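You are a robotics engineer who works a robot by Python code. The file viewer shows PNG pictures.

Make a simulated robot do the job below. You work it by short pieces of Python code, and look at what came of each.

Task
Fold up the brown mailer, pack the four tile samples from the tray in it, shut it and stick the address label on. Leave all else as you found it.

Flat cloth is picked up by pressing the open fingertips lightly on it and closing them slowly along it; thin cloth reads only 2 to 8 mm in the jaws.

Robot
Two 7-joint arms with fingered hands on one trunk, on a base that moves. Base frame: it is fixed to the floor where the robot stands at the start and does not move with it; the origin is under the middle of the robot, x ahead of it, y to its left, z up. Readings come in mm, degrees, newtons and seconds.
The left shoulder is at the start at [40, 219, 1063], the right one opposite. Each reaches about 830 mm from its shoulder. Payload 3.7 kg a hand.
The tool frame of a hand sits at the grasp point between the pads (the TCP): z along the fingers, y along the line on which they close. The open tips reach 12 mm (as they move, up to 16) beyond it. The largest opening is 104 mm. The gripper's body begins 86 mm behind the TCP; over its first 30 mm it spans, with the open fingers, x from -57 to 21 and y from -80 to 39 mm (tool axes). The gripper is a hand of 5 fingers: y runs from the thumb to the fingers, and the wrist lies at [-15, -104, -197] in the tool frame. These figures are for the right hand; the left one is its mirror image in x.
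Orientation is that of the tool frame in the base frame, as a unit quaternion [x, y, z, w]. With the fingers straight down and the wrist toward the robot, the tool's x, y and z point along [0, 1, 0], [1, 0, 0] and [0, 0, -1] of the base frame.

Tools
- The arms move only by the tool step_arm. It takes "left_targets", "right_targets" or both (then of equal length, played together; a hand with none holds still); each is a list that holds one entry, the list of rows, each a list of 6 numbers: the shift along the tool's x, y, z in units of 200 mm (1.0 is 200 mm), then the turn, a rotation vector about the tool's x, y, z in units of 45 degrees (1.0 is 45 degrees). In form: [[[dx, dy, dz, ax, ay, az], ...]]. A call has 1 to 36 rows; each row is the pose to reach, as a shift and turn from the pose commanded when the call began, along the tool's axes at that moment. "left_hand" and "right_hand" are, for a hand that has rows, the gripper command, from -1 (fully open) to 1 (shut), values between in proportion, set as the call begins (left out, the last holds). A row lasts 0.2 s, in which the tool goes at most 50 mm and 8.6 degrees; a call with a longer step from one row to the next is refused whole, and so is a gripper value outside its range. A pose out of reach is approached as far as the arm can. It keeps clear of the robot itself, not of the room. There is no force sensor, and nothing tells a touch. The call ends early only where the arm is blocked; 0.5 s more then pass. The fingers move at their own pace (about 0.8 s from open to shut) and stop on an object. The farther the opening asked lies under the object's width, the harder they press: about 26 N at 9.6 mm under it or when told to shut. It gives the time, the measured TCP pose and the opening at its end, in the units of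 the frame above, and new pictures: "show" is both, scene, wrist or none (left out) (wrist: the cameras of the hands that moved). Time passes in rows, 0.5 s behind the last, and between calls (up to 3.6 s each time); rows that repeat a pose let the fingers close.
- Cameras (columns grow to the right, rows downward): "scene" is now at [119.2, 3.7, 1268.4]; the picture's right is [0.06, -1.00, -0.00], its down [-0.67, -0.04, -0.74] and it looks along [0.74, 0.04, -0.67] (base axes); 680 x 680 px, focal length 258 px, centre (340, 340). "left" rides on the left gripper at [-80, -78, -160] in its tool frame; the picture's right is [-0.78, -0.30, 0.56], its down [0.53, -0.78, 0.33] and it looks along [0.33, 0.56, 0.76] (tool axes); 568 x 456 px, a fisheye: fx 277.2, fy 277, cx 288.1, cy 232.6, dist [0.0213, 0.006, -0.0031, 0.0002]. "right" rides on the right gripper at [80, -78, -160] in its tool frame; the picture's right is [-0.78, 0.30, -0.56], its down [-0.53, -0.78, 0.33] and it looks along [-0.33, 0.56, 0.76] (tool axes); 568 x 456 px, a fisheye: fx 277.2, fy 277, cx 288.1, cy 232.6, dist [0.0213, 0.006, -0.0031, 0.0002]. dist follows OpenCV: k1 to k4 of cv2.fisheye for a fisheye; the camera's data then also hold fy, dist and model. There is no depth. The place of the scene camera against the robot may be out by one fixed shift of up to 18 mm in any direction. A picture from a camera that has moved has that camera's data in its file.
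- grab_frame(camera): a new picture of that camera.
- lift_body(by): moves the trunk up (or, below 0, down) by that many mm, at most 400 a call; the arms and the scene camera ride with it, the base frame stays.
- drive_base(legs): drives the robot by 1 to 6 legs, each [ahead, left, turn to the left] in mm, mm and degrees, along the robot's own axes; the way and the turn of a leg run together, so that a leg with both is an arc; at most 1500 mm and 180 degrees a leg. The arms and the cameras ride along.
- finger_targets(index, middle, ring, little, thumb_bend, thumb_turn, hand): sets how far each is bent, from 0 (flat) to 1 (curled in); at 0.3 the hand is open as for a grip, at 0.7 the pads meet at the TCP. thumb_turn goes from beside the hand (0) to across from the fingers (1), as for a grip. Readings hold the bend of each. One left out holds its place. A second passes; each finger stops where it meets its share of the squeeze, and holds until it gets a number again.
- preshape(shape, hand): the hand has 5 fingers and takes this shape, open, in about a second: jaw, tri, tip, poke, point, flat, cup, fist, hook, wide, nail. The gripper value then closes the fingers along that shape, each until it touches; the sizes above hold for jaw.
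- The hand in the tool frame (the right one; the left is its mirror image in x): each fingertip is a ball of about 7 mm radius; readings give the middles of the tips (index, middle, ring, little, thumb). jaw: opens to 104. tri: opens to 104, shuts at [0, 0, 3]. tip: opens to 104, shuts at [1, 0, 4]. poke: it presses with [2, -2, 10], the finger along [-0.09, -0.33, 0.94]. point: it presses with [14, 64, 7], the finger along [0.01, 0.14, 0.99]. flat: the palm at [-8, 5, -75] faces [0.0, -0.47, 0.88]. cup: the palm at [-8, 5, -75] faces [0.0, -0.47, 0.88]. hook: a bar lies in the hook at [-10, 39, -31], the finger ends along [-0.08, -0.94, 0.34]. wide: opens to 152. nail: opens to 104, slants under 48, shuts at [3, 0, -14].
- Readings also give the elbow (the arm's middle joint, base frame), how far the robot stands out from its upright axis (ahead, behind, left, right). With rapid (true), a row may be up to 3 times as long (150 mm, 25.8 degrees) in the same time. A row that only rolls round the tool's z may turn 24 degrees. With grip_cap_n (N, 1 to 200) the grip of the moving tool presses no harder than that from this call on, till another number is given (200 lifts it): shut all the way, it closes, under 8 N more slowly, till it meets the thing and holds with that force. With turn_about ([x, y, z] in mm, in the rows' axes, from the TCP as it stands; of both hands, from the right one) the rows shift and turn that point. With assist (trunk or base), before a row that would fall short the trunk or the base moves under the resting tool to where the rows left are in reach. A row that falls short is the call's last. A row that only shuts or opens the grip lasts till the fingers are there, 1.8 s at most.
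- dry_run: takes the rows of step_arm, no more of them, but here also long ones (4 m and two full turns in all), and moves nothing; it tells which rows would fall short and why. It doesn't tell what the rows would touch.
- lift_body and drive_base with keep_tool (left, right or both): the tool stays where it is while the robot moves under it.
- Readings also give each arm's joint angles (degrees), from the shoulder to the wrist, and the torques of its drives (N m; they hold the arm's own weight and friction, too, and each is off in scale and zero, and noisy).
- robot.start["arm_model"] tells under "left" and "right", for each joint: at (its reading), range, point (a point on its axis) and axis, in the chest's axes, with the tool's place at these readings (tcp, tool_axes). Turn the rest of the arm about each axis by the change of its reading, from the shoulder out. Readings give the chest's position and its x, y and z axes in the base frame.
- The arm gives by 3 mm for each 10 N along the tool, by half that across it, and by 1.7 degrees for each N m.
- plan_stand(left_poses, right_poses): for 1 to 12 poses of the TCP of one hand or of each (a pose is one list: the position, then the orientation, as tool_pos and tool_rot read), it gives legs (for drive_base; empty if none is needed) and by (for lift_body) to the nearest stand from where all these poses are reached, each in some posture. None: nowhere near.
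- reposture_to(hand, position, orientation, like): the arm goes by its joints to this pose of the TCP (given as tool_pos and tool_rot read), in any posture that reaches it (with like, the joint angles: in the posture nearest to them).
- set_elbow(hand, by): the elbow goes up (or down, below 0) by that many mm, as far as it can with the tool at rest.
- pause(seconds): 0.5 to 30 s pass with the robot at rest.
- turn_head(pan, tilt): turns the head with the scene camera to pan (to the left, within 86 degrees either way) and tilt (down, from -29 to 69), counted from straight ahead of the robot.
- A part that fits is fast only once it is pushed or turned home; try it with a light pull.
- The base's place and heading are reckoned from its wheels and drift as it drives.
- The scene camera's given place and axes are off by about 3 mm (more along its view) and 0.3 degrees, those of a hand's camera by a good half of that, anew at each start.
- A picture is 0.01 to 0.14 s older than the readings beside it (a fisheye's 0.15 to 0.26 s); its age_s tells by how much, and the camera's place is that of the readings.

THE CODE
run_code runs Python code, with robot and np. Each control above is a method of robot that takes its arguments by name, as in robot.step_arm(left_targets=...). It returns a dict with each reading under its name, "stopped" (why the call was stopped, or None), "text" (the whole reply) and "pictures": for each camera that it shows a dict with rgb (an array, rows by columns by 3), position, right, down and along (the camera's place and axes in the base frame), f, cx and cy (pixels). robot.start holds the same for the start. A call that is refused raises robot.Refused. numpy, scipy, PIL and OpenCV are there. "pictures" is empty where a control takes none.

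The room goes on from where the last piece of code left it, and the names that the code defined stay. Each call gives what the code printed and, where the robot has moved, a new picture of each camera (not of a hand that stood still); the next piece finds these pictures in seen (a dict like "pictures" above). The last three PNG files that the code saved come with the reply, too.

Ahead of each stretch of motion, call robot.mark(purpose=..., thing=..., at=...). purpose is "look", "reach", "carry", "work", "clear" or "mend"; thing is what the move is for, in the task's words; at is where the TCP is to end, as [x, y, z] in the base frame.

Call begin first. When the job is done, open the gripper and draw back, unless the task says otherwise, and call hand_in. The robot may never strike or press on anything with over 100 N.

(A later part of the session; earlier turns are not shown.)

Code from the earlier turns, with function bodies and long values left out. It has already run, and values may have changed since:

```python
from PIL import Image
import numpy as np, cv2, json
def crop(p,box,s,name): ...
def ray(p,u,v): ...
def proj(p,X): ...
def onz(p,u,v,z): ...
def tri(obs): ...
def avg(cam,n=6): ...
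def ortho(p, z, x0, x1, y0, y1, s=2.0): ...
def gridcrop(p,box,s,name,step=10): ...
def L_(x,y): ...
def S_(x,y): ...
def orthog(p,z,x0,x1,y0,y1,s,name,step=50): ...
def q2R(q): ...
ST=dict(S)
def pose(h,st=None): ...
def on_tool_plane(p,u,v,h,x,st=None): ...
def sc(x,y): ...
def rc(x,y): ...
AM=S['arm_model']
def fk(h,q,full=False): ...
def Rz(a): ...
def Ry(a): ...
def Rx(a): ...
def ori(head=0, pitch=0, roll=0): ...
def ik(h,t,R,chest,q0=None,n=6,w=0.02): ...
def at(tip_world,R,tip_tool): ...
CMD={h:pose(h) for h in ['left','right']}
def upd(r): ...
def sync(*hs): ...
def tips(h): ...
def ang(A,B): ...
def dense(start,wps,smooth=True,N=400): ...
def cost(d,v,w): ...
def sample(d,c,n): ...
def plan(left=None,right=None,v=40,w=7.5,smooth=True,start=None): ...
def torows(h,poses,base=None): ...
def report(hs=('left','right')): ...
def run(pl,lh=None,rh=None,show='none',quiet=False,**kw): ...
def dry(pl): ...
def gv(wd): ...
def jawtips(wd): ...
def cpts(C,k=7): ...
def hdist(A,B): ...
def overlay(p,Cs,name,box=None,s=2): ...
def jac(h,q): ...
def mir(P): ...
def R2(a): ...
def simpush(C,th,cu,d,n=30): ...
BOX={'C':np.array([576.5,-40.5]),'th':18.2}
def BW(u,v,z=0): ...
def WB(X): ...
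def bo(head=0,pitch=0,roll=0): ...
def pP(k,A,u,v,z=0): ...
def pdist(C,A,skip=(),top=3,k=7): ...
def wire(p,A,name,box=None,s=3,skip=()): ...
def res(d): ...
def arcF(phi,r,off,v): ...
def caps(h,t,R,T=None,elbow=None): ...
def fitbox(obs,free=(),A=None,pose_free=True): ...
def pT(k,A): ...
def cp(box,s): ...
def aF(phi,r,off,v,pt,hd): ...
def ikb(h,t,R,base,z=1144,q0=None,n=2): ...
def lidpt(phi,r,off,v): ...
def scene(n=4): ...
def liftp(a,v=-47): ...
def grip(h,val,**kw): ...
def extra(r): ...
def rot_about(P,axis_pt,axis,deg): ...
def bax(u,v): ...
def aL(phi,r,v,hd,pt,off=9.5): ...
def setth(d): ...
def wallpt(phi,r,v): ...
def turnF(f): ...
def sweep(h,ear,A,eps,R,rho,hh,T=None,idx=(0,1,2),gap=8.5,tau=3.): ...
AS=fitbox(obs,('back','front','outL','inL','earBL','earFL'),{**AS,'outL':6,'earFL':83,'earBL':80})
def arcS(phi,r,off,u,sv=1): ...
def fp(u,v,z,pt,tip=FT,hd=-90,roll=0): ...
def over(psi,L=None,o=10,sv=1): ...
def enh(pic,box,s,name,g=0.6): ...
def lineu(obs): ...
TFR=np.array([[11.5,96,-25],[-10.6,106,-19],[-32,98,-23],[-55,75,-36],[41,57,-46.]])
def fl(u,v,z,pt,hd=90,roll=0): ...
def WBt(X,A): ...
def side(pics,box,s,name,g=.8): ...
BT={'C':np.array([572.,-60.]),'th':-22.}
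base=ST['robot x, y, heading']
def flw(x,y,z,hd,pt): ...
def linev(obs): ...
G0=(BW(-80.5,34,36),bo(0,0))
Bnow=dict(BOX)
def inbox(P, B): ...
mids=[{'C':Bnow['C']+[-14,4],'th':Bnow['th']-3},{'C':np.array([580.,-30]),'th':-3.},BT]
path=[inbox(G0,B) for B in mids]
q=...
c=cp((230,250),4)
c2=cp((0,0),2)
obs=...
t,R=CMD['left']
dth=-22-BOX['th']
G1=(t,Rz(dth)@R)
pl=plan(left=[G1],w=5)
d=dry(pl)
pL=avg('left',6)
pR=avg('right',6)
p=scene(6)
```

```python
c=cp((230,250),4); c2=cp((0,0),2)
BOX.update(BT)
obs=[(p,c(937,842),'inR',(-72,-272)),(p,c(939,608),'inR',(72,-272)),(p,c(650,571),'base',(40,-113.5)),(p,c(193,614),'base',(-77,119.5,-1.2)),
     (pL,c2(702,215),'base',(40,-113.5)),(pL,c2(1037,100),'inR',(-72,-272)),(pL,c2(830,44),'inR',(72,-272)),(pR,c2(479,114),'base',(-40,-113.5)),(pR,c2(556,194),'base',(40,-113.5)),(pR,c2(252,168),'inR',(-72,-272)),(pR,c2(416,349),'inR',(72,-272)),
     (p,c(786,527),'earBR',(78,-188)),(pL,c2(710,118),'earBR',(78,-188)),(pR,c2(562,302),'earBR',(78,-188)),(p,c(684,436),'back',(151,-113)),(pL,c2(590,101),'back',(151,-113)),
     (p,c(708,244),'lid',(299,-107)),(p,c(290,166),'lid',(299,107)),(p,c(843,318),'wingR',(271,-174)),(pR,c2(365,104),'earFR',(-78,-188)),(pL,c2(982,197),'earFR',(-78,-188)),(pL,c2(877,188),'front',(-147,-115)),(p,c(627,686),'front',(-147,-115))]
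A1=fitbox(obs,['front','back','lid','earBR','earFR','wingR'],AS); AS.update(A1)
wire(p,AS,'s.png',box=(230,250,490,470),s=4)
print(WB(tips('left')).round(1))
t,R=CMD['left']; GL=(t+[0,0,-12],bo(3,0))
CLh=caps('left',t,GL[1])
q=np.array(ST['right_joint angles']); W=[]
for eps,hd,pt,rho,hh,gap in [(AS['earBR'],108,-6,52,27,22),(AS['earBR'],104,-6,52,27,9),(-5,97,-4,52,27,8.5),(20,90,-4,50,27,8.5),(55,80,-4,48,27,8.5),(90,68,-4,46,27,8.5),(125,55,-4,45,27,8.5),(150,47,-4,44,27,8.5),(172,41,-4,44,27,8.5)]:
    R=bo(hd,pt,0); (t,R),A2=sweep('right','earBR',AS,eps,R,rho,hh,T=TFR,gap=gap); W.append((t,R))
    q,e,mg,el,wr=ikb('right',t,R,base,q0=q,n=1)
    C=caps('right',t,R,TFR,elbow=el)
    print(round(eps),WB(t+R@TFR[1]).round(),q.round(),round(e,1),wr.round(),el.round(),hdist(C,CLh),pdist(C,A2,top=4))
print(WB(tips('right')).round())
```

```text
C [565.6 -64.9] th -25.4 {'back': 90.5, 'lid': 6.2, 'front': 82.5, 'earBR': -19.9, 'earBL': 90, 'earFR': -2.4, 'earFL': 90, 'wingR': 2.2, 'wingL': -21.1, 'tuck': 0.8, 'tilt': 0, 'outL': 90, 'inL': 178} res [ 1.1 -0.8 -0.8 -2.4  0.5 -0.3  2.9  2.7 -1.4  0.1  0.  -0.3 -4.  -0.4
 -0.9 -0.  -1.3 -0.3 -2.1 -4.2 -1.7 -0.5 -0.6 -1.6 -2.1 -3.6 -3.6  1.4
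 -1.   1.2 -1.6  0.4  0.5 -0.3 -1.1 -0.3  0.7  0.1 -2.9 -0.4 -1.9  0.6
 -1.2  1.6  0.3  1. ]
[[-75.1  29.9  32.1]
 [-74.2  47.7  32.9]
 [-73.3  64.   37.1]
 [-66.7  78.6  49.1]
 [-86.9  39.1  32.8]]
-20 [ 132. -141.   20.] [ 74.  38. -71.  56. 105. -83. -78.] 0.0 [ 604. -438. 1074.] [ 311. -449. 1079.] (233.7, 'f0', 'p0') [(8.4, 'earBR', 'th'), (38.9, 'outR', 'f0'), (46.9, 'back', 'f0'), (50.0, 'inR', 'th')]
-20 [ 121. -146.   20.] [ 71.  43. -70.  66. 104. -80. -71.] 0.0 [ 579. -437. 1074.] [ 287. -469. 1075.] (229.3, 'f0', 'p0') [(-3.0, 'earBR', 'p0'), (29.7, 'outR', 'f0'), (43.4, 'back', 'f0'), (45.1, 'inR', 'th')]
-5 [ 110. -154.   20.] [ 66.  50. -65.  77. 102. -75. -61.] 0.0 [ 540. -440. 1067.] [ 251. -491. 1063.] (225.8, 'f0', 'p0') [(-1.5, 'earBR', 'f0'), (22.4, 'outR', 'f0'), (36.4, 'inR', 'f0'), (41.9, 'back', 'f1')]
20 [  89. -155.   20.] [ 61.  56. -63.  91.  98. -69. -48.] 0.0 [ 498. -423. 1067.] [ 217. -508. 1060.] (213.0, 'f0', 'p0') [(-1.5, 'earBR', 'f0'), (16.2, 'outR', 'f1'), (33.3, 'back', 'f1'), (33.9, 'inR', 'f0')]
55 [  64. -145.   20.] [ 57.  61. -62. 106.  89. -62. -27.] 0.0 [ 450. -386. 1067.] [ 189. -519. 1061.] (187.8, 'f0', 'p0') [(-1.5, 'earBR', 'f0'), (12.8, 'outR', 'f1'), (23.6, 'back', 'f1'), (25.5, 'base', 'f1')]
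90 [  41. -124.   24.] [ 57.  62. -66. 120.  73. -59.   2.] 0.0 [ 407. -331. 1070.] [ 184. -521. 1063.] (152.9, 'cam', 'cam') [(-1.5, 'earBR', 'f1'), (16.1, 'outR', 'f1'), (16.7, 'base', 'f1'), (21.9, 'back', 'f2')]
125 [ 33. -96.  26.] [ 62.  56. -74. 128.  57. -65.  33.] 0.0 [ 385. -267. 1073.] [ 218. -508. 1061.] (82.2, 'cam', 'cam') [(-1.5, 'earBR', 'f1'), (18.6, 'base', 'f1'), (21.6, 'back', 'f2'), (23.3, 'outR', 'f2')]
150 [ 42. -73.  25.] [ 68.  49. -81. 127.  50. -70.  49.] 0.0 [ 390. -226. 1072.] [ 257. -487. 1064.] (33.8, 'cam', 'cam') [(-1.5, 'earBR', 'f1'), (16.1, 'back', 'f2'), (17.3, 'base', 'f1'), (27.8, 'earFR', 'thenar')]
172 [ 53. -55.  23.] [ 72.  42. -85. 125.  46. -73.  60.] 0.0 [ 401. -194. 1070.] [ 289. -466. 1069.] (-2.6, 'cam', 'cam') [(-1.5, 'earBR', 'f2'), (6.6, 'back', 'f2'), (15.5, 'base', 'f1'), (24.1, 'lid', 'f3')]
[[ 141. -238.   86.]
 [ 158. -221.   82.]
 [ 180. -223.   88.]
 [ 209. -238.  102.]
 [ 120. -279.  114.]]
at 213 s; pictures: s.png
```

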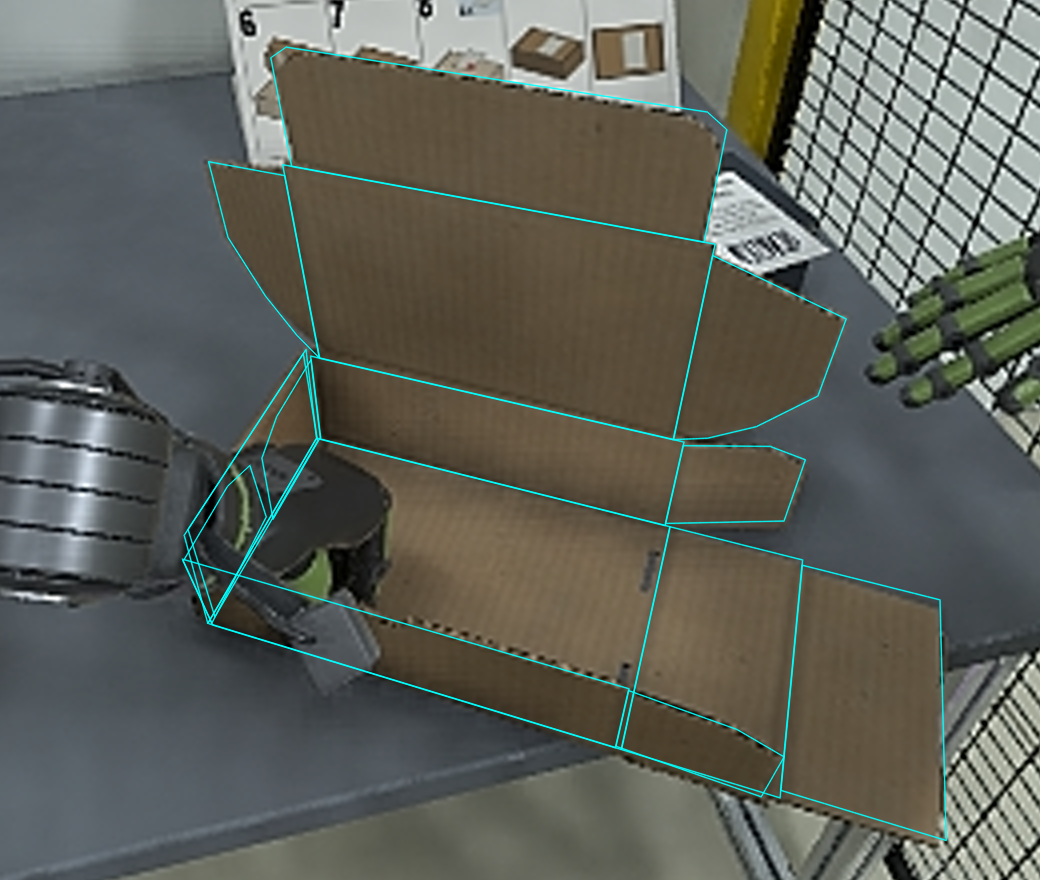

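```python
obs2=[o for i,o in enumerate(obs) if i!=3]
A1=fitbox(obs2,['front','back','lid','earBR','earFR','wingR','roll','tilt','outR'],AS)
A1=fitbox(obs2,['front','back','lid','earBR','earFR','wingR'],AS); AS.update(A1); AS['back']=87; AS['lid']=10
t,R=CMD['left']; GL=(t+[0,0,-12],bo(0,7))
CLh=caps('left',t,GL[1])
q=np.array(ST['right_joint angles']); W=[]
for eps,hd,pt,rho,hh,gap in [(AS['earBR'],108,-6,54,27,26),(AS['earBR'],104,-6,52,27,9),(-5,97,-4,52,27,8.5),(20,90,-4,50,27,8.5),(55,80,-4,48,27,8.5),(90,68,-5,46,27,8.5),(125,56,-7,45,27,8.5),(150,49,-9,44,27,8.5),(172,44,-10,44,27,8.5)]:
    R=bo(hd,pt,0); (t,R),A2=sweep('right','earBR',AS,eps,R,rho,hh,T=TFR,gap=gap); W.append((t,R))
    q,e,mg,el,wr=ikb('right',t,R,base,q0=q,n=1)
    C=caps('right',t,R,TFR,elbow=el)
    print(round(eps),WB(t+R@TFR[1]).round(),q.round(),round(e,1),hdist(C,CLh),pdist(C,A2,top=4))
W0=[fl(152,-185,50,-6,108)]
pl=plan(right=W0+W,v=25); d=dry(pl)
print([pdist(caps('right',t,R,TFR),AS,top=1)[0] for t,R in pl['right'][:7]])
```

```text
C [565.2 -64.5] th -25.3 {'back': 90.9, 'lid': 6.2, 'front': 81.8, 'earBR': -19.8, 'earBL': 90, 'earFR': -2.5, 'earFL': 90, 'wingR': 1.6, 'wingL': -21.1, 'tuck': 0.8, 'tilt': 0.5, 'outL': 90, 'inL': 178, 'roll': 0.3, 'outR': -0.8} res [ 0.7 -0.5 -1.4 -1.7  0.3 -0.2 -1.4  0.4 -0.2  1.1 -3.6  1.7 -0.8 -0.4
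 -1.3 -0.3 -2.1 -2.8 -2.1  0.9 -0.9 -1.4 -2.1 -2.8 -3.7  1.6 -1.1  1.3
 -1.4  0.8  0.9 -0.1 -0.9 -0.3  0.9  0.1 -2.9 -0.7 -1.8  0.2 -0.6  0.5
  0.5  1. ]
C [565.  -64.7] th -25.3 {'back': 90.4, 'lid': 6.2, 'front': 82.7, 'earBR': -19.9, 'earBL': 90, 'earFR': -2.2, 'earFL': 90, 'wingR': 2.5, 'wingL': -21.1, 'tuck': 0.8, 'tilt': 0, 'outL': 90, 'inL': 178} res [ 1.2 -0.8 -0.8 -2.4  0.5 -0.2 -1.2  0.1  0.  -0.5 -4.1 -0.4 -1.1 -0.1
 -1.4 -0.4 -2.2 -4.  -1.6 -0.5 -0.7 -1.6 -2.2 -3.4 -3.6  1.3 -1.   1.2
 -1.6  0.4  0.6 -0.4 -1.1 -0.2  0.7  0.1 -3.1 -0.3 -1.8  0.3 -1.   1.2
  0.5  1. ]
-20 [ 138. -141.   18.] [ 74.  36. -71.  53. 105. -84. -80.] 0.0 (240.1, 'f0', 'p0') [(8.4, 'earBR', 'th'), (42.5, 'outR', 'f0'), (50.3, 'back', 'f0'), (50.6, 'inR', 'th')]
-20 [ 123. -146.   19.] [ 71.  43. -70.  65. 104. -80. -71.] 0.0 (232.1, 'f0', 'p0') [(-4.9, 'earBR', 'p0'), (29.7, 'outR', 'f0'), (43.4, 'back', 'f0'), (43.9, 'inR', 'th')]
-5 [ 111. -154.   20.] [ 66.  50. -65.  77. 102. -75. -62.] 0.0 (228.1, 'f0', 'p0') [(-1.9, 'earBR', 'p0'), (22.3, 'outR', 'f0'), (36.6, 'inR', 'f0'), (42.2, 'back', 'f1')]
20 [  90. -155.   21.] [ 61.  56. -63.  90.  98. -69. -48.] 0.0 (214.8, 'f0', 'p0') [(-1.5, 'earBR', 'f0'), (17.6, 'outR', 'f1'), (33.4, 'back', 'f1'), (34.3, 'inR', 'f0')]
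55 [  66. -145.   22.] [ 57.  61. -62. 106.  90. -63. -28.] 0.0 (189.1, 'f0', 'p0') [(-1.5, 'earBR', 'f0'), (14.9, 'outR', 'f1'), (23.4, 'back', 'f1'), (26.8, 'base', 'f1')]
90 [  42. -123.   26.] [ 59.  62. -67. 120.  75. -61.   2.] 0.0 (155.0, 'f0', 'p0') [(-1.5, 'earBR', 'f1'), (18.7, 'outR', 'f1'), (19.3, 'base', 'f1'), (21.8, 'back', 'f2')]
125 [ 35. -96.  29.] [ 68.  55. -77. 126.  62. -67.  31.] 0.0 (89.0, 'cam', 'cam') [(-1.5, 'earBR', 'f1'), (21.0, 'base', 'f1'), (21.7, 'back', 'f2'), (26.2, 'outR', 'f2')]
150 [ 43. -72.  26.] [ 74.  47. -84. 124.  59. -71.  45.] 0.0 (43.6, 'cam', 'cam') [(-1.5, 'earBR', 'f1'), (14.4, 'back', 'f3'), (18.5, 'base', 'f1'), (27.5, 'wingR', 'p3')]
172 [ 54. -54.  23.] [ 78.  42. -87. 120.  58. -73.  53.] 0.0 (19.8, 'cam', 'cam') [(-1.5, 'earBR', 'f2'), (6.3, 'back', 'f3'), (15.5, 'base', 'f1'), (20.8, 'lid', 'f3')]
18 rows; every row is in reach
right fingertips at the last pose, as now bent (base frame): [[572.0, -119.0, 882.0], [590.0, -136.0, 878.0], [590.0, -159.0, 884.0], [578.0, -187.0, 900.0], [532.0, -101.0, 914.0]]
[(52.3, 'earBR', 'f0'), (36.3, 'earBR', 'f0'), (21.6, 'earBR', 'f0'), (15.2, 'earBR', 'f0'), (10.1, 'earBR', 'th'), (-3.3, 'earBR', 'p0'), (-5.1, 'earBR', 'f0')]
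at 213 s; pictures: scene
```

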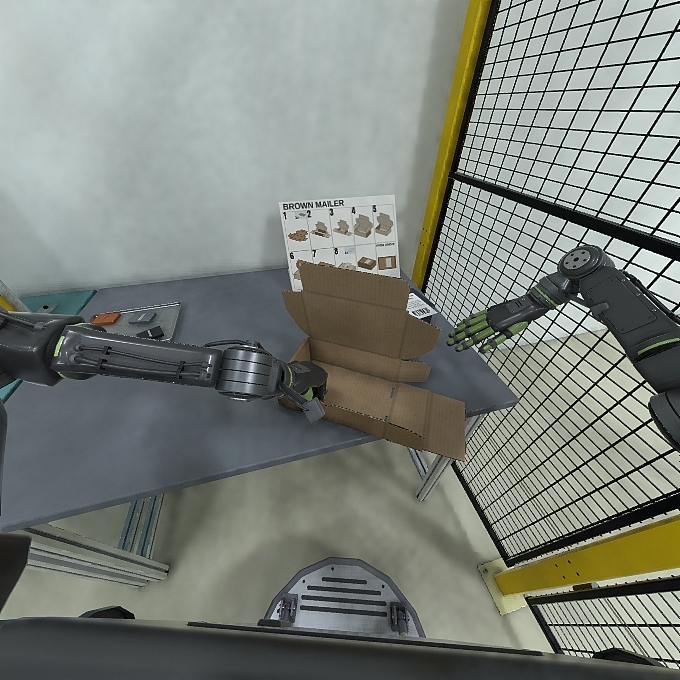

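```python
robot.mark(purpose='reach',thing='right back ear of the mailer',at=[float(x) for x in W[0][0]])
r=run(plan(left=[GL],right=W0+W[:1],v=25,w=4.5))
p0=scene(3)
robot.mark(purpose='work',thing='right back ear of the mailer',at=[float(x) for x in W[-1][0]])
r=run(plan(right=W[1:6],v=22)); report(['left'])
p=scene(4); A2={**AS,'earBR':90}; wire(p,A2,'s.png',box=(230,250,490,470),s=4); wire(p0,AS,'s0.png',box=(230,250,490,470),s=3)
```

```text
left tcp [509.1   1.2 889.1] err [-1.  -0.5 10.8] 1.0 deg w 0.0 q [91, 42, -108, 134, 32, -73, 90] elb [ 450.  351. 1140.]
   tips tool [[-2.9, 3.6, 2.5], [11.0, 3.6, 3.7], [28.3, 3.7, -0.1], [44.1, 3.5, -11.7], [2.2, -9.2, 3.2]] tq [2.73, 0.96, -0.39, -2.54, 1.33, -0.64, 0.11]
right tcp [ 605.1 -357.1  865.7] err [-0.5 -0.4  1.5] 0.2 deg w 0.2 q [69, 35, -57, 54, 94, -89, -78] elb [ 315. -438. 1057.]
   tips tool [[10.9, 93.9, -21.7], [-10.2, 105.8, -19.5], [-31.2, 98.1, -24.2], [-54.7, 74.6, -36.0], [41.8, 57.0, -46.9]] tq [15.08, 1.89, 5.2, 3.43, 0.51, 0.33, 0.06]
right tcp [ 464.5 -258.7  871.6] err [-0.2  0.8  0.8] 0.3 deg w 0.2 q [51, 60, -57, 120, 72, -66, 2] elb [ 188. -518. 1042.]
   tips tool [[12.1, 96.8, -24.3], [-10.2, 105.8, -19.5], [-31.2, 98.1, -24.2], [-54.7, 74.6, -36.0], [41.8, 57.0, -46.9]] tq [8.65, 4.1, 6.05, 2.86, 0.04, 1.59, 0.03]
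left tcp [508.8   1.2 889. ] err [-1.3 -0.5 10.7] 0.8 deg w 0.0 q [90, 42, -108, 134, 32, -73, 90] elb [ 450.  351. 1141.]
   tips tool [[-2.9, 3.6, 2.5], [11.0, 3.6, 3.7], [28.3, 3.7, -0.1], [44.1, 3.5, -11.7], [2.2, -9.2, 3.2]] tq [3.39, 0.94, 0.14, -1.88, 1.36, -0.36, 0.07]
at 218 s; pictures: scene, right, left, s.png, s0.png
```

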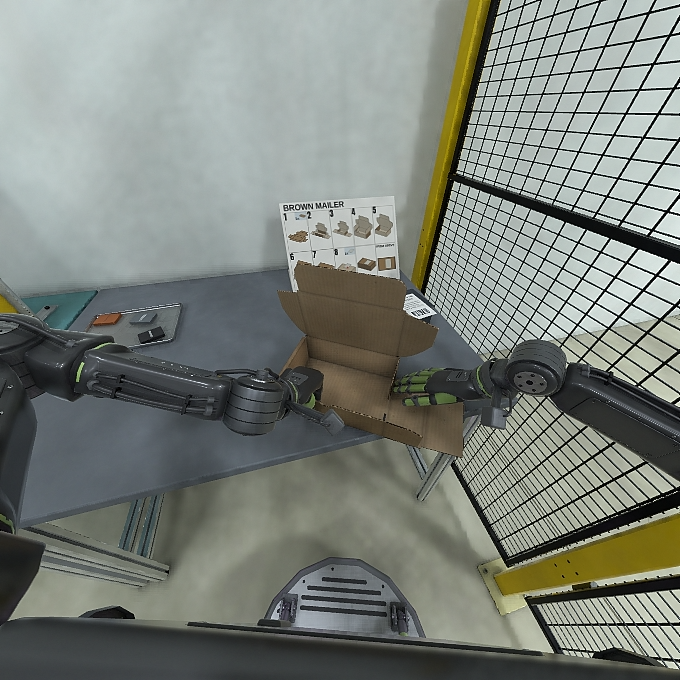

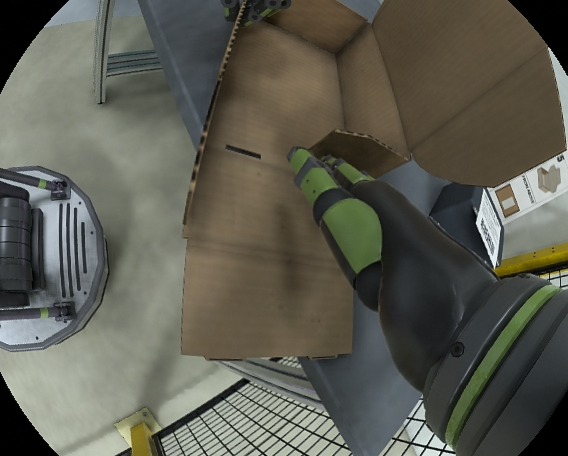

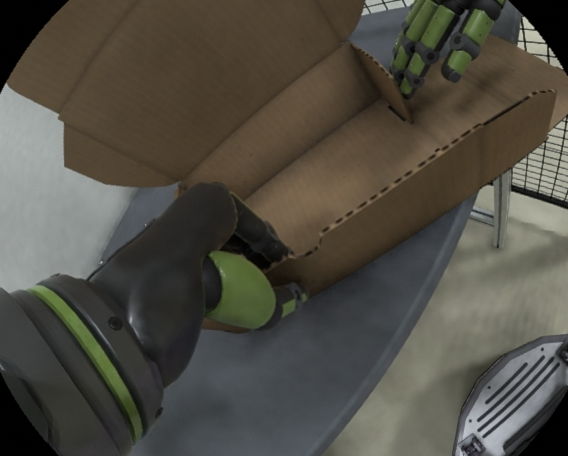

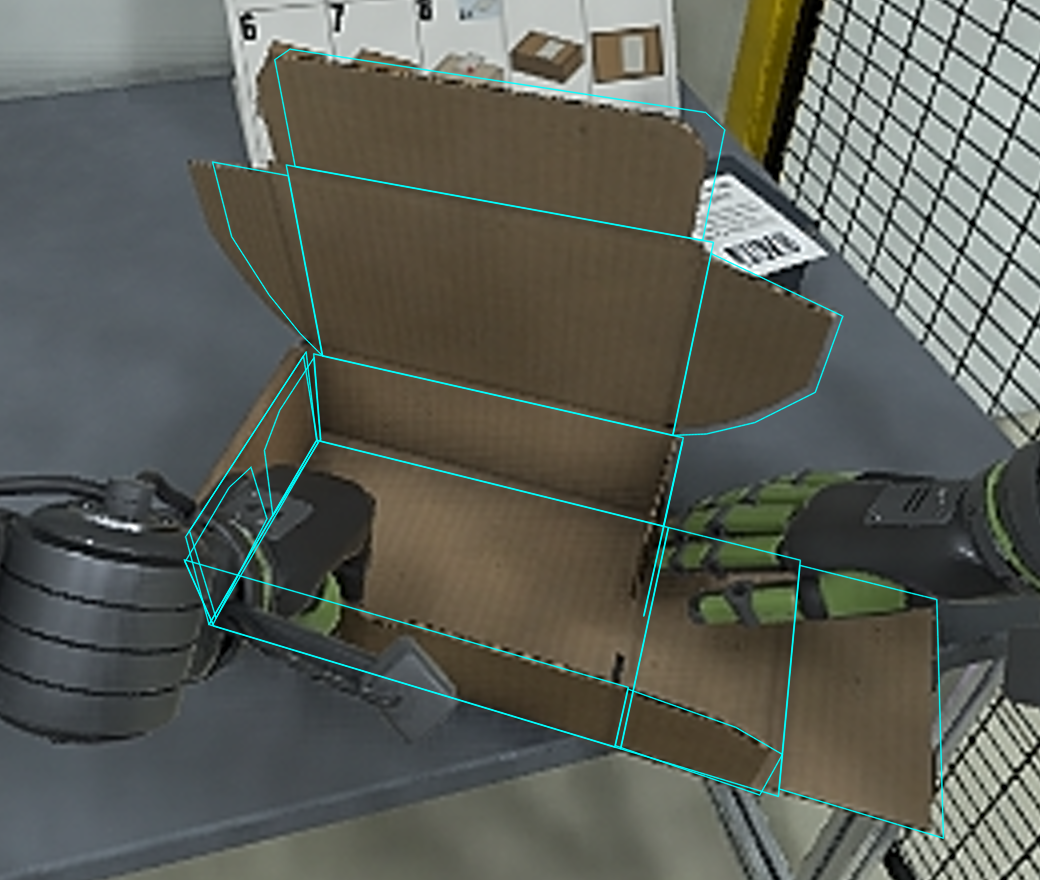

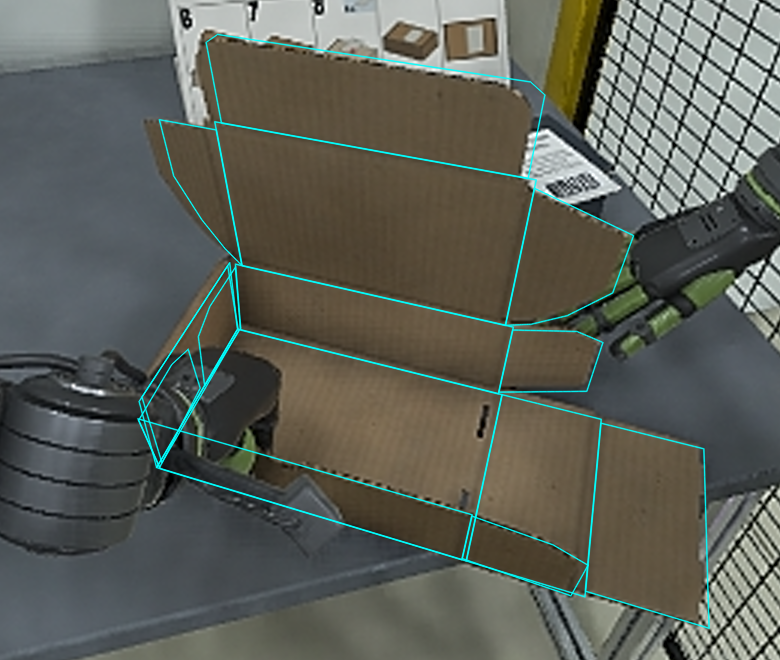

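```python
pL=avg('left',4); pR=avg('right',4); c=cp((230,250),4)
obs=[(p,c(930,828),'inR',(-72,-272)),(p,c(930,603),'inR',(72,-272)),(pR,(243.5,152),'base',(-40,-113.5)),(pR,(181,354),'inR',(-72,-272)),(pR,(353,353),'inR',(72,-272)),(pR,(338,54),'base',(76,110)),(p,c(312,440),'base',(76,110)),
 (pR,(410,155),'back',(151,-113)),(pL,(351,42),'back',(151,-113)),(p,c(672,437),'back',(151,-113)),(pL,(412,123),'earBR',(78,-188)),(p,c(694,241),'lid',(299,-107)),(p,c(272,165),'lid',(299,107))]
A1=fitbox(obs,['back','lid','earBR'],{**AS,'earBR':90}); AS.update(A1)
CLh=caps('left',*pose('left')); W2=[]
for eps,hd,pt,rho,hh,gap in [(125,56,-7,45,27,8.5),(150,49,-9,44,27,8.5),(172,44,-10,44,27,8.5)]:
    R=bo(hd,pt,0); (t,R),A2=sweep('right','earBR',AS,eps,R,rho,hh,T=TFR,gap=gap); W2.append((t,R))
    C=caps('right',t,R,TFR); print(round(eps),WB(t+R@TFR[1]).round(),hdist(C,CLh),pdist(C,A2,top=4))
```

```text
C [566.3 -61.8] th -25.2 {'back': 84.7, 'lid': 14.5, 'front': 82.7, 'earBR': 92.1, 'earBL': 90, 'earFR': -2.2, 'earFL': 90, 'wingR': 2.5, 'wingL': -21.1, 'tuck': 0.8, 'tilt': 0, 'outL': 90, 'inL': 178} res [ 0.4  1.4 -0.8 -1.8  0.8  1.5  1.  -0.5 -3.5 -3.  -4.9  5.8  2.6  0.4
 -1.4  6.1 -6.6  3.6  0.6 -1.3  2.8  4.2  1.6  0.9  2.3  0.9]
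125 [ 36. -96.  30.] (87.9, 'cam', 'cam') [(-1.5, 'earBR', 'f1'), (21.9, 'back', 'f2'), (22.7, 'base', 'f1'), (27.8, 'outR', 'f2')]
150 [ 44. -72.  27.] (44.1, 'cam', 'cam') [(-1.5, 'earBR', 'f1'), (15.1, 'back', 'f3'), (19.6, 'base', 'f1'), (28.2, 'wingR', 'f3')]
172 [ 55. -55.  24.] (21.6, 'cam', 'cam') [(-1.5, 'earBR', 'f2'), (6.7, 'back', 'f2'), (16.0, 'base', 'f1'), (21.9, 'lid', 'f3')]
at 218 s; pictures: none, as the robot has not moved
```

```python
r=run(plan(right=W2,v=20)); report(['left'])
p0=scene(3); pL0=avg('left',3)
T8_=jawtips(8)
q=np.array(ST['right_joint angles']); WF=[]
for eps,hd,pt,ro,rho,hh in [(-16,76,30,-6,55,38),(15,78,32,-5,52,38),(50,86,36,0,50,38),(90,93,40,3,43,40),(125,98,36,8,48,42),(150,101,32,11,50,44),(173,102,30,12,50,45)]:
    (t,R),A2=sweep('right','earFR',{**AS,'earBR':85},eps,bo(hd,pt,ro),rho,hh,T=T8_,gap=9); WF.append((t,R))
    q,e,mg,el,wr=ikb('right',t,R,base,q0=q,n=1); C=caps('right',t,R,T8_,elbow=el)
    print(round(eps),WB(t).round(),q.round(),round(e,1),wr.round(),el.round(),hdist(C,CLh),pdist(C,A2,top=3))
wire(p0,{**AS,'earBR':172},'s.png',box=(230,250,490,470),s=4)
Image.fromarray(pL0['rgb']).resize((1136,912),Image.BICUBIC).save('l.png')
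```

```text
right tcp [ 488.6 -159.   875.9] err [ 1.3  0.2 -1.6] 0.4 deg w 0.2 q [57, 36, -63, 120, 50, -88, 43] elb [ 289. -439. 1007.]
   tips tool [[12.1, 96.3, -24.3], [-10.8, 106.3, -20.1], [-32.9, 96.8, -22.3], [-54.7, 74.6, -36.0], [41.8, 57.0, -46.9]] tq [10.9, 1.79, 6.12, 3.31, -0.46, 1.23, 0.01]
left tcp [509.4   1.1 888.8] err [-0.7 -0.6 10.5] 1.0 deg w 0.0 q [90, 42, -108, 134, 32, -73, 90] elb [ 453.  353. 1138.]
   tips tool [[-3.5, 3.7, 3.1], [10.7, 3.5, 3.7], [28.3, 3.7, -0.1], [44.2, 1.3, -12.2], [2.2, -7.9, 3.6]] tq [2.71, 1.45, -0.13, -1.37, 1.34, -0.69, 0.02]
-16 [-133. -170.   27.] [ 13.  75. -50. 143.  33. -16.  15.] 0.0 [ 257. -307. 1001.] [  75. -532. 1052.] (120.5, 'palm', 'cam') [(-1.3, 'earFR', 'f2'), (37.1, 'outR', 'f2'), (38.7, 'front', 'p2')]
15 [-104. -173.   31.] [ 22.  76. -54. 137.  68. -11. -17.] 0.0 [ 286. -331.  998.] [  85. -535. 1062.] (132.7, 'palm', 'cam') [(-5.0, 'earFR', 'f3'), (27.2, 'outR', 'th'), (33.7, 'inR', 'th')]
50 [ -76. -163.   36.] [  5.  55. -21. 124. 105. -40. -54.] 0.0 [ 344. -360.  988.] [  81. -488.  962.] (146.4, 'p0', 'cam') [(-5.7, 'earFR', 'f3'), (17.5, 'outR', 'th'), (26.3, 'front', 'p0')]
90 [ -49. -136.   41.] [ 11.  36. -14. 111. 103. -62. -56.] 0.0 [ 404. -363.  979.] [ 129. -421.  895.] (132.1, 'p0', 'palm') [(-1.0, 'earFR', 'f1'), (7.8, 'earBR', 'f3'), (20.6, 'front', 'f0')]
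125 [ -31. -107.   44.] [ 25.  35. -25. 102. 104. -66. -51.] 0.0 [ 461. -345.  994.] [ 190. -424.  914.] (103.0, 'p0', 'palm') [(-1.0, 'earFR', 'f0'), (15.7, 'earBR', 'f3'), (26.1, 'base', 'th')]
150 [-41. -87.  45.] [ 32.  35. -33. 101. 104. -66. -47.] 0.0 [ 480. -319. 1007.] [ 217. -426.  930.] (79.7, 'p0', 'palm') [(-1.0, 'earFR', 'f0'), (20.1, 'earBR', 'thenar'), (25.2, 'front', 'f0')]
173 [-59. -77.  44.] [ 34.  35. -37. 103. 103. -65. -43.] 0.0 [ 476. -300. 1011.] [ 223. -428.  935.] (66.0, 'p2', 'p0') [(-1.0, 'earFR', 'f0'), (7.5, 'front', 'f0'), (26.9, 'base', 'th')]
at 220 s; pictures: scene, right, s.png, l.png
```

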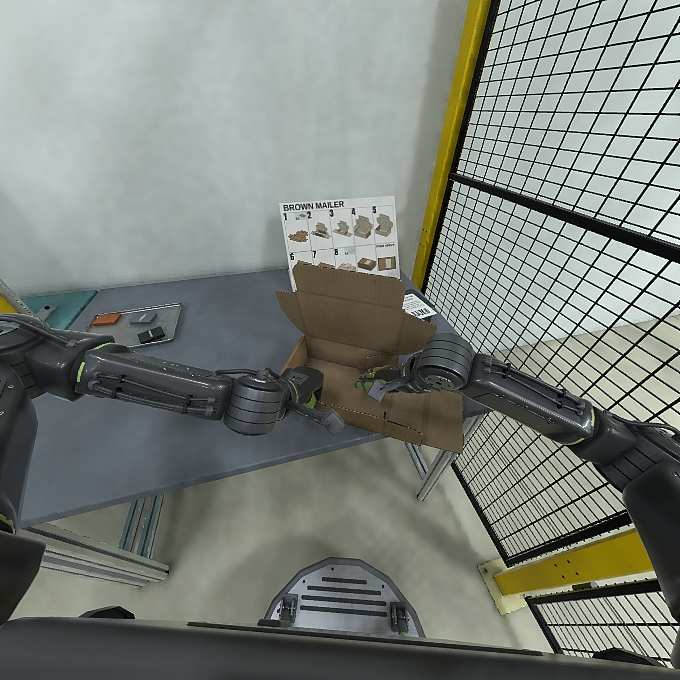

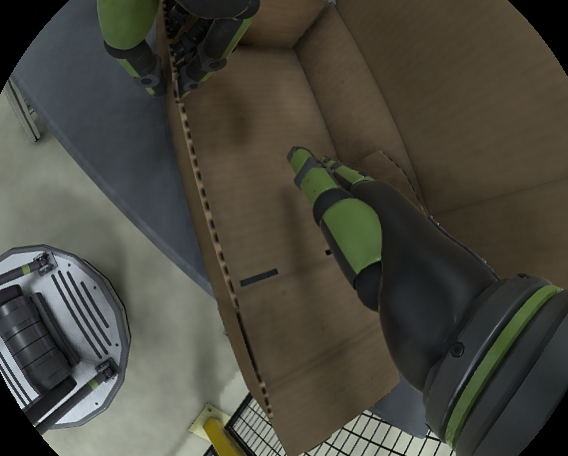

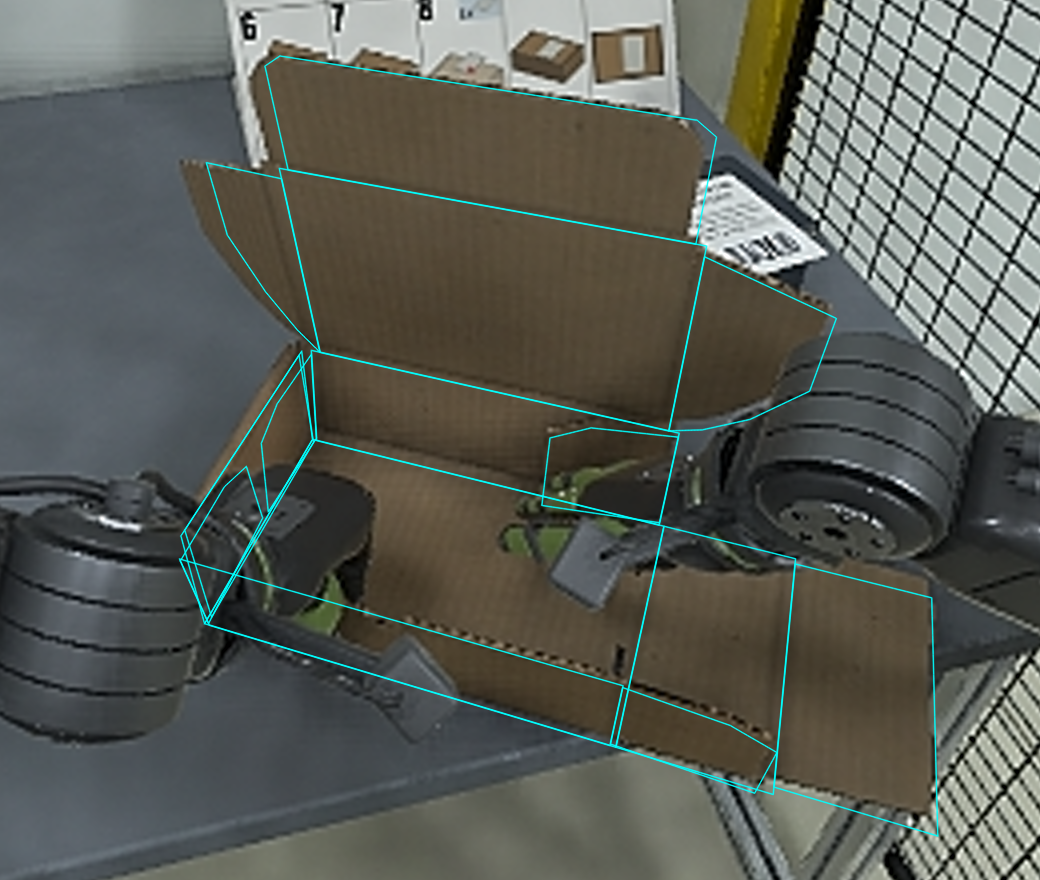

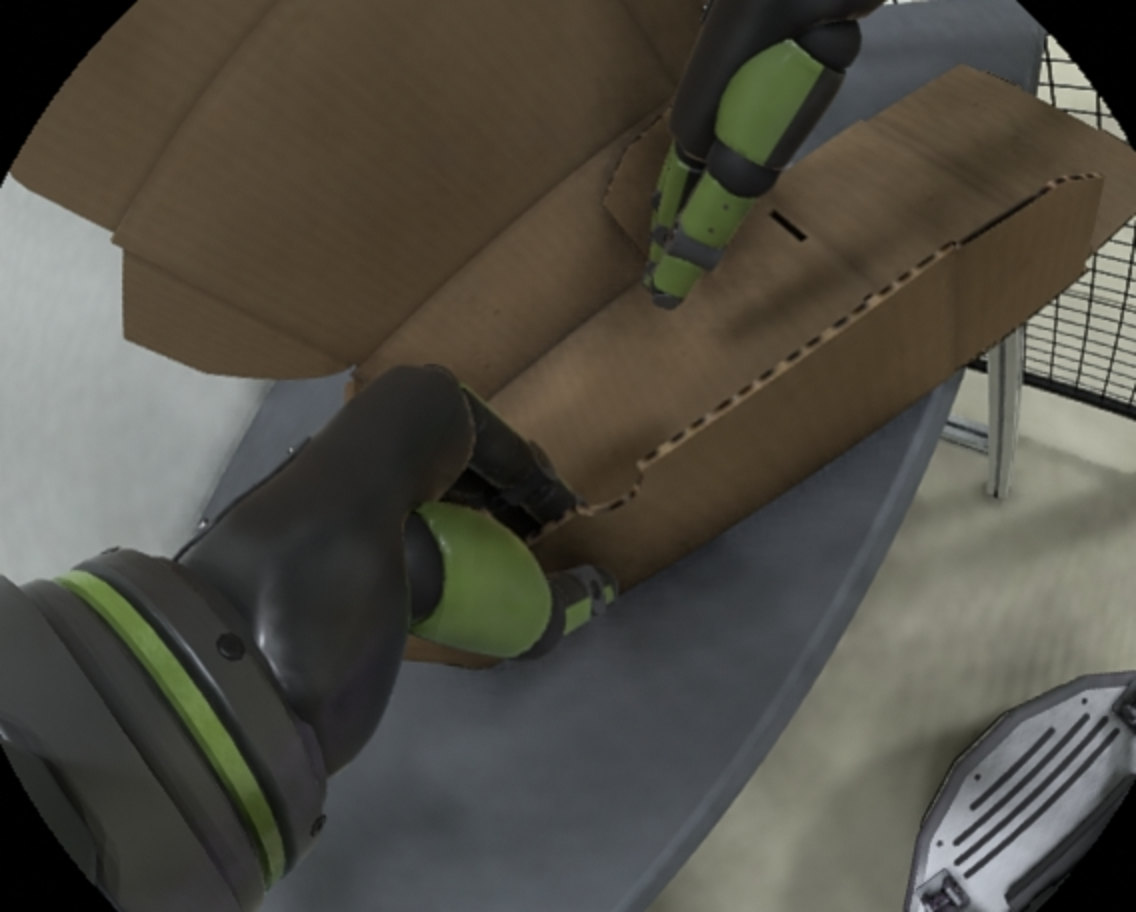

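```python
BOX['th']=-23.6; BOX['C']=np.array([568.5,-60.5]); AS['earBR']=85
q=np.array(ST['right_joint angles']); WF=[]
for eps,hd,pt,ro,rho,hh,gap in [(-2,95,28,0,50,42,22),(-2,94,28,0,50,42,9),(20,92,31,0,50,42,9),(50,90,35,0,48,40,9),(90,93,40,3,45,40,9),(125,98,36,8,48,42,9),(150,101,32,11,50,44,9),(173,102,30,12,50,45,9)]:
    (t,R),A2=sweep('right','earFR',AS,eps,bo(hd,pt,ro),rho,hh,T=T8_,gap=gap,idx=(0,1,2,3)); WF.append((t,R))
    q,e,mg,el,wr=ikb('right',t,R,base,q0=q,n=1); C=caps('right',t,R,T8_,elbow=el)
    print(round(eps),WB(t).round(),q.round(),round(e,1),wr.round(),hdist(C,CLh),pdist(C,A2,top=3))
wo=[sweep('right','earBR',AS,140,bo(53,-8,0),44,36,T=TFR)[0],fl(30,-120,62,0,68),(BW(-70,-205,108),bo(90,16))]
pl=plan(right=wo,v=30); d=dry(pl)
print([pdist(caps('right',t,R,TFR),AS,skip=('earBR',),top=1)[0] for t,R in pl['right']], [hdist(caps('right',t,R,TFR),CLh)[0] for t,R in pl['right']])
we=[(BW(-128,-185,102),bo(96,24)),WF[0]]
pe=plan(right=we,v=30,start={'right':wo[-1]})
print([pdist(caps('right',t,R,T8_),AS,top=1)[0] for t,R in pe['right']])
d=dry({'right':pl['right']+pe['right']+plan(right=WF[1:],v=25,start={'right':WF[0]})['right']})
```

```text
-2 [-146. -175.   22.] [  5.  62. -26. 131. 103. -44. -53.] 0.0 [ 320. -342. 1002.] (130.8, 'palm', 'cam') [(6.4, 'earFR', 'p3'), (40.5, 'outR', 'f3'), (41.4, 'front', 'p3')]
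-2 [-133. -174.   24.] [  2.  54. -17. 129.  99. -53. -51.] 0.0 [ 329. -346. 1003.] (132.7, 'palm', 'cam') [(-4.8, 'earFR', 'p3'), (34.4, 'outR', 'f2'), (35.1, 'front', 'p2')]
20 [-115. -172.   26.] [  1.  49. -13. 126. 100. -56. -53.] 0.0 [ 338. -356.  996.] (139.7, 'palm', 'cam') [(-4.0, 'earFR', 'f3'), (25.9, 'outR', 'f2'), (30.9, 'front', 'p2')]
50 [ -91. -159.   28.] [  2.  43. -12. 121.  99. -57. -55.] 0.0 [ 356. -358.  984.] (142.9, 'p0', 'cam') [(-1.1, 'earFR', 'f3'), (14.8, 'outR', 'th'), (22.4, 'front', 'p1')]
90 [ -48. -136.   41.] [ 13.  36. -14. 109. 104. -64. -58.] 0.0 [ 415. -367.  979.] (131.9, 'p0', 'palm') [(-1.0, 'earFR', 'f1'), (7.1, 'earBR', 'f3'), (21.3, 'front', 'f0')]
125 [ -31. -107.   44.] [ 27.  35. -26. 100. 106. -67. -53.] 0.0 [ 471. -346.  994.] (102.9, 'p0', 'palm') [(-1.0, 'earFR', 'f0'), (15.7, 'earBR', 'f3'), (26.1, 'base', 'th')]
150 [-41. -87.  45.] [ 34.  34. -34.  98. 106. -68. -48.] 0.0 [ 489. -320. 1007.] (79.5, 'p0', 'palm') [(-1.0, 'earFR', 'f0'), (20.1, 'earBR', 'thenar'), (25.2, 'front', 'f0')]
173 [-59. -77.  44.] [ 36.  35. -38. 101. 104. -66. -45.] 0.0 [ 484. -301. 1011.] (65.7, 'p1', 'p0') [(-1.0, 'earFR', 'f0'), (7.5, 'front', 'f0'), (26.9, 'base', 'th')]
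9 rows; every row is in reach
right fingertips at the last pose, as now bent (base frame): [[445.0, -136.0, 1012.0], [471.0, -136.0, 1011.0], [487.0, -153.0, 1012.0], [497.0, -185.0, 1018.0], [401.0, -165.0, 1024.0]]
[(12.7, 'back', 'f3'), (18.4, 'back', 'f2'), (20.0, 'back', 'f2'), (25.6, 'wingR', 'f3'), (24.3, 'wingR', 'f3'), (31.0, 'wingR', 'f3'), (47.4, 'wingR', 'f3'), (64.5, 'wingR', 'f3'), (73.3, 'wingR', 'p3')] [34.9, 64.9, 107.5, 140.4, 139.5, 133.5, 125.2, 113.4, 99.3]
[(37.4, 'earFR', 'f0'), (33.5, 'earFR', 'f1'), (33.2, 'earFR', 'f2'), (23.2, 'earFR', 'f2'), (7.4, 'earFR', 'f3'), (8.0, 'earFR', 'f3'), (6.2, 'earFR', 'p3')]
25 rows; every row is in reach
right fingertips at the last pose, as now bent (base frame): [[501.0, -38.0, 969.0], [525.0, -32.0, 966.0], [544.0, -45.0, 960.0], [560.0, -75.0, 955.0], [464.0, -77.0, 975.0]]
at 220 s; pictures: scene
```

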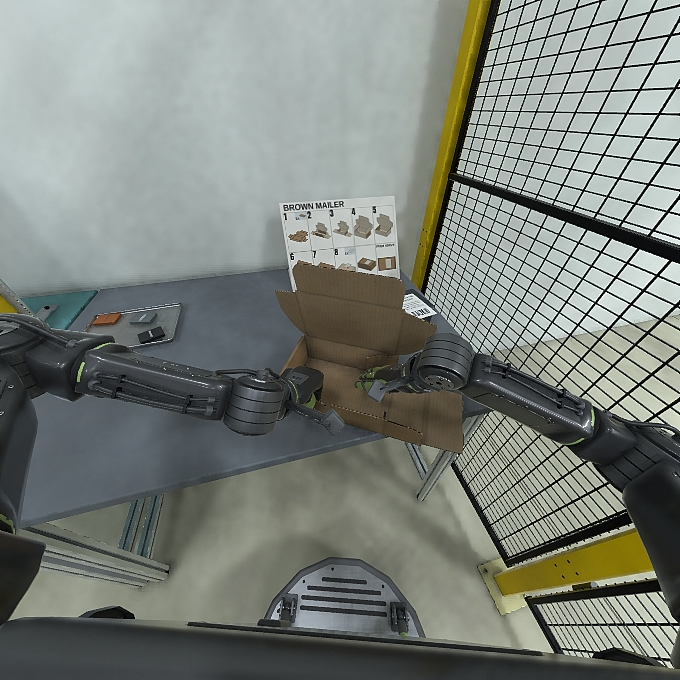

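```python
robot.mark(purpose='reach',thing='right front ear of the mailer',at=[float(x) for x in WF[0][0]])
r=run(pl)
r=upd(robot.preshape(shape='jaw',hand='right'))
E0=(WF[0][0]+bax(-7,0),WF[0][1])
we=[(BW(-140,-187,100),bo(96,24)),E0]
r=run(plan(right=we,v=25),rh=gv(8),grip_cap_n=22)
p=scene(4); wire(p,AS,'s.png',box=(230,250,490,490),s=4)
pL=avg('left',3); wire(pL,AS,'l.png',s=2)
pR=avg('right',3); wire(pR,AS,'r.png',s=2)
```

```text
right tcp [ 422.4 -220.4  962.3] err [ 0.1 -0.1  0. ] 0.4 deg w 0.2 q [46, 70, -45, 126, 107, -54, -33] elb [ 138. -535. 1071.]
   tips tool [[12.1, 96.3, -24.3], [-11.5, 105.4, -18.2], [-32.7, 98.0, -24.0], [-54.7, 74.6, -36.0], [41.8, 57.0, -46.9]] tq [7.71, 5.64, 5.33, 2.04, 0.29, 1.25, 0.1]
right tcp [ 358.1 -158.6  876.9] err [-0.2  0.5  0.4] 0.1 deg w 10.0 q [24, 72, -51, 132, 110, -31, -57] elb [ 100. -531. 1045.]
   tips tool [[6.5, 10.9, 4.6], [-11.5, 12.5, 4.1], [-28.9, 12.0, 0.2], [-43.6, 13.9, -12.2], [-0.2, -12.3, 1.9]] tq [5.89, 7.79, 5.16, 5.04, 0.26, 0.83, 0.06]
at 225 s; pictures: scene, right, s.png, l.png, r.png
```

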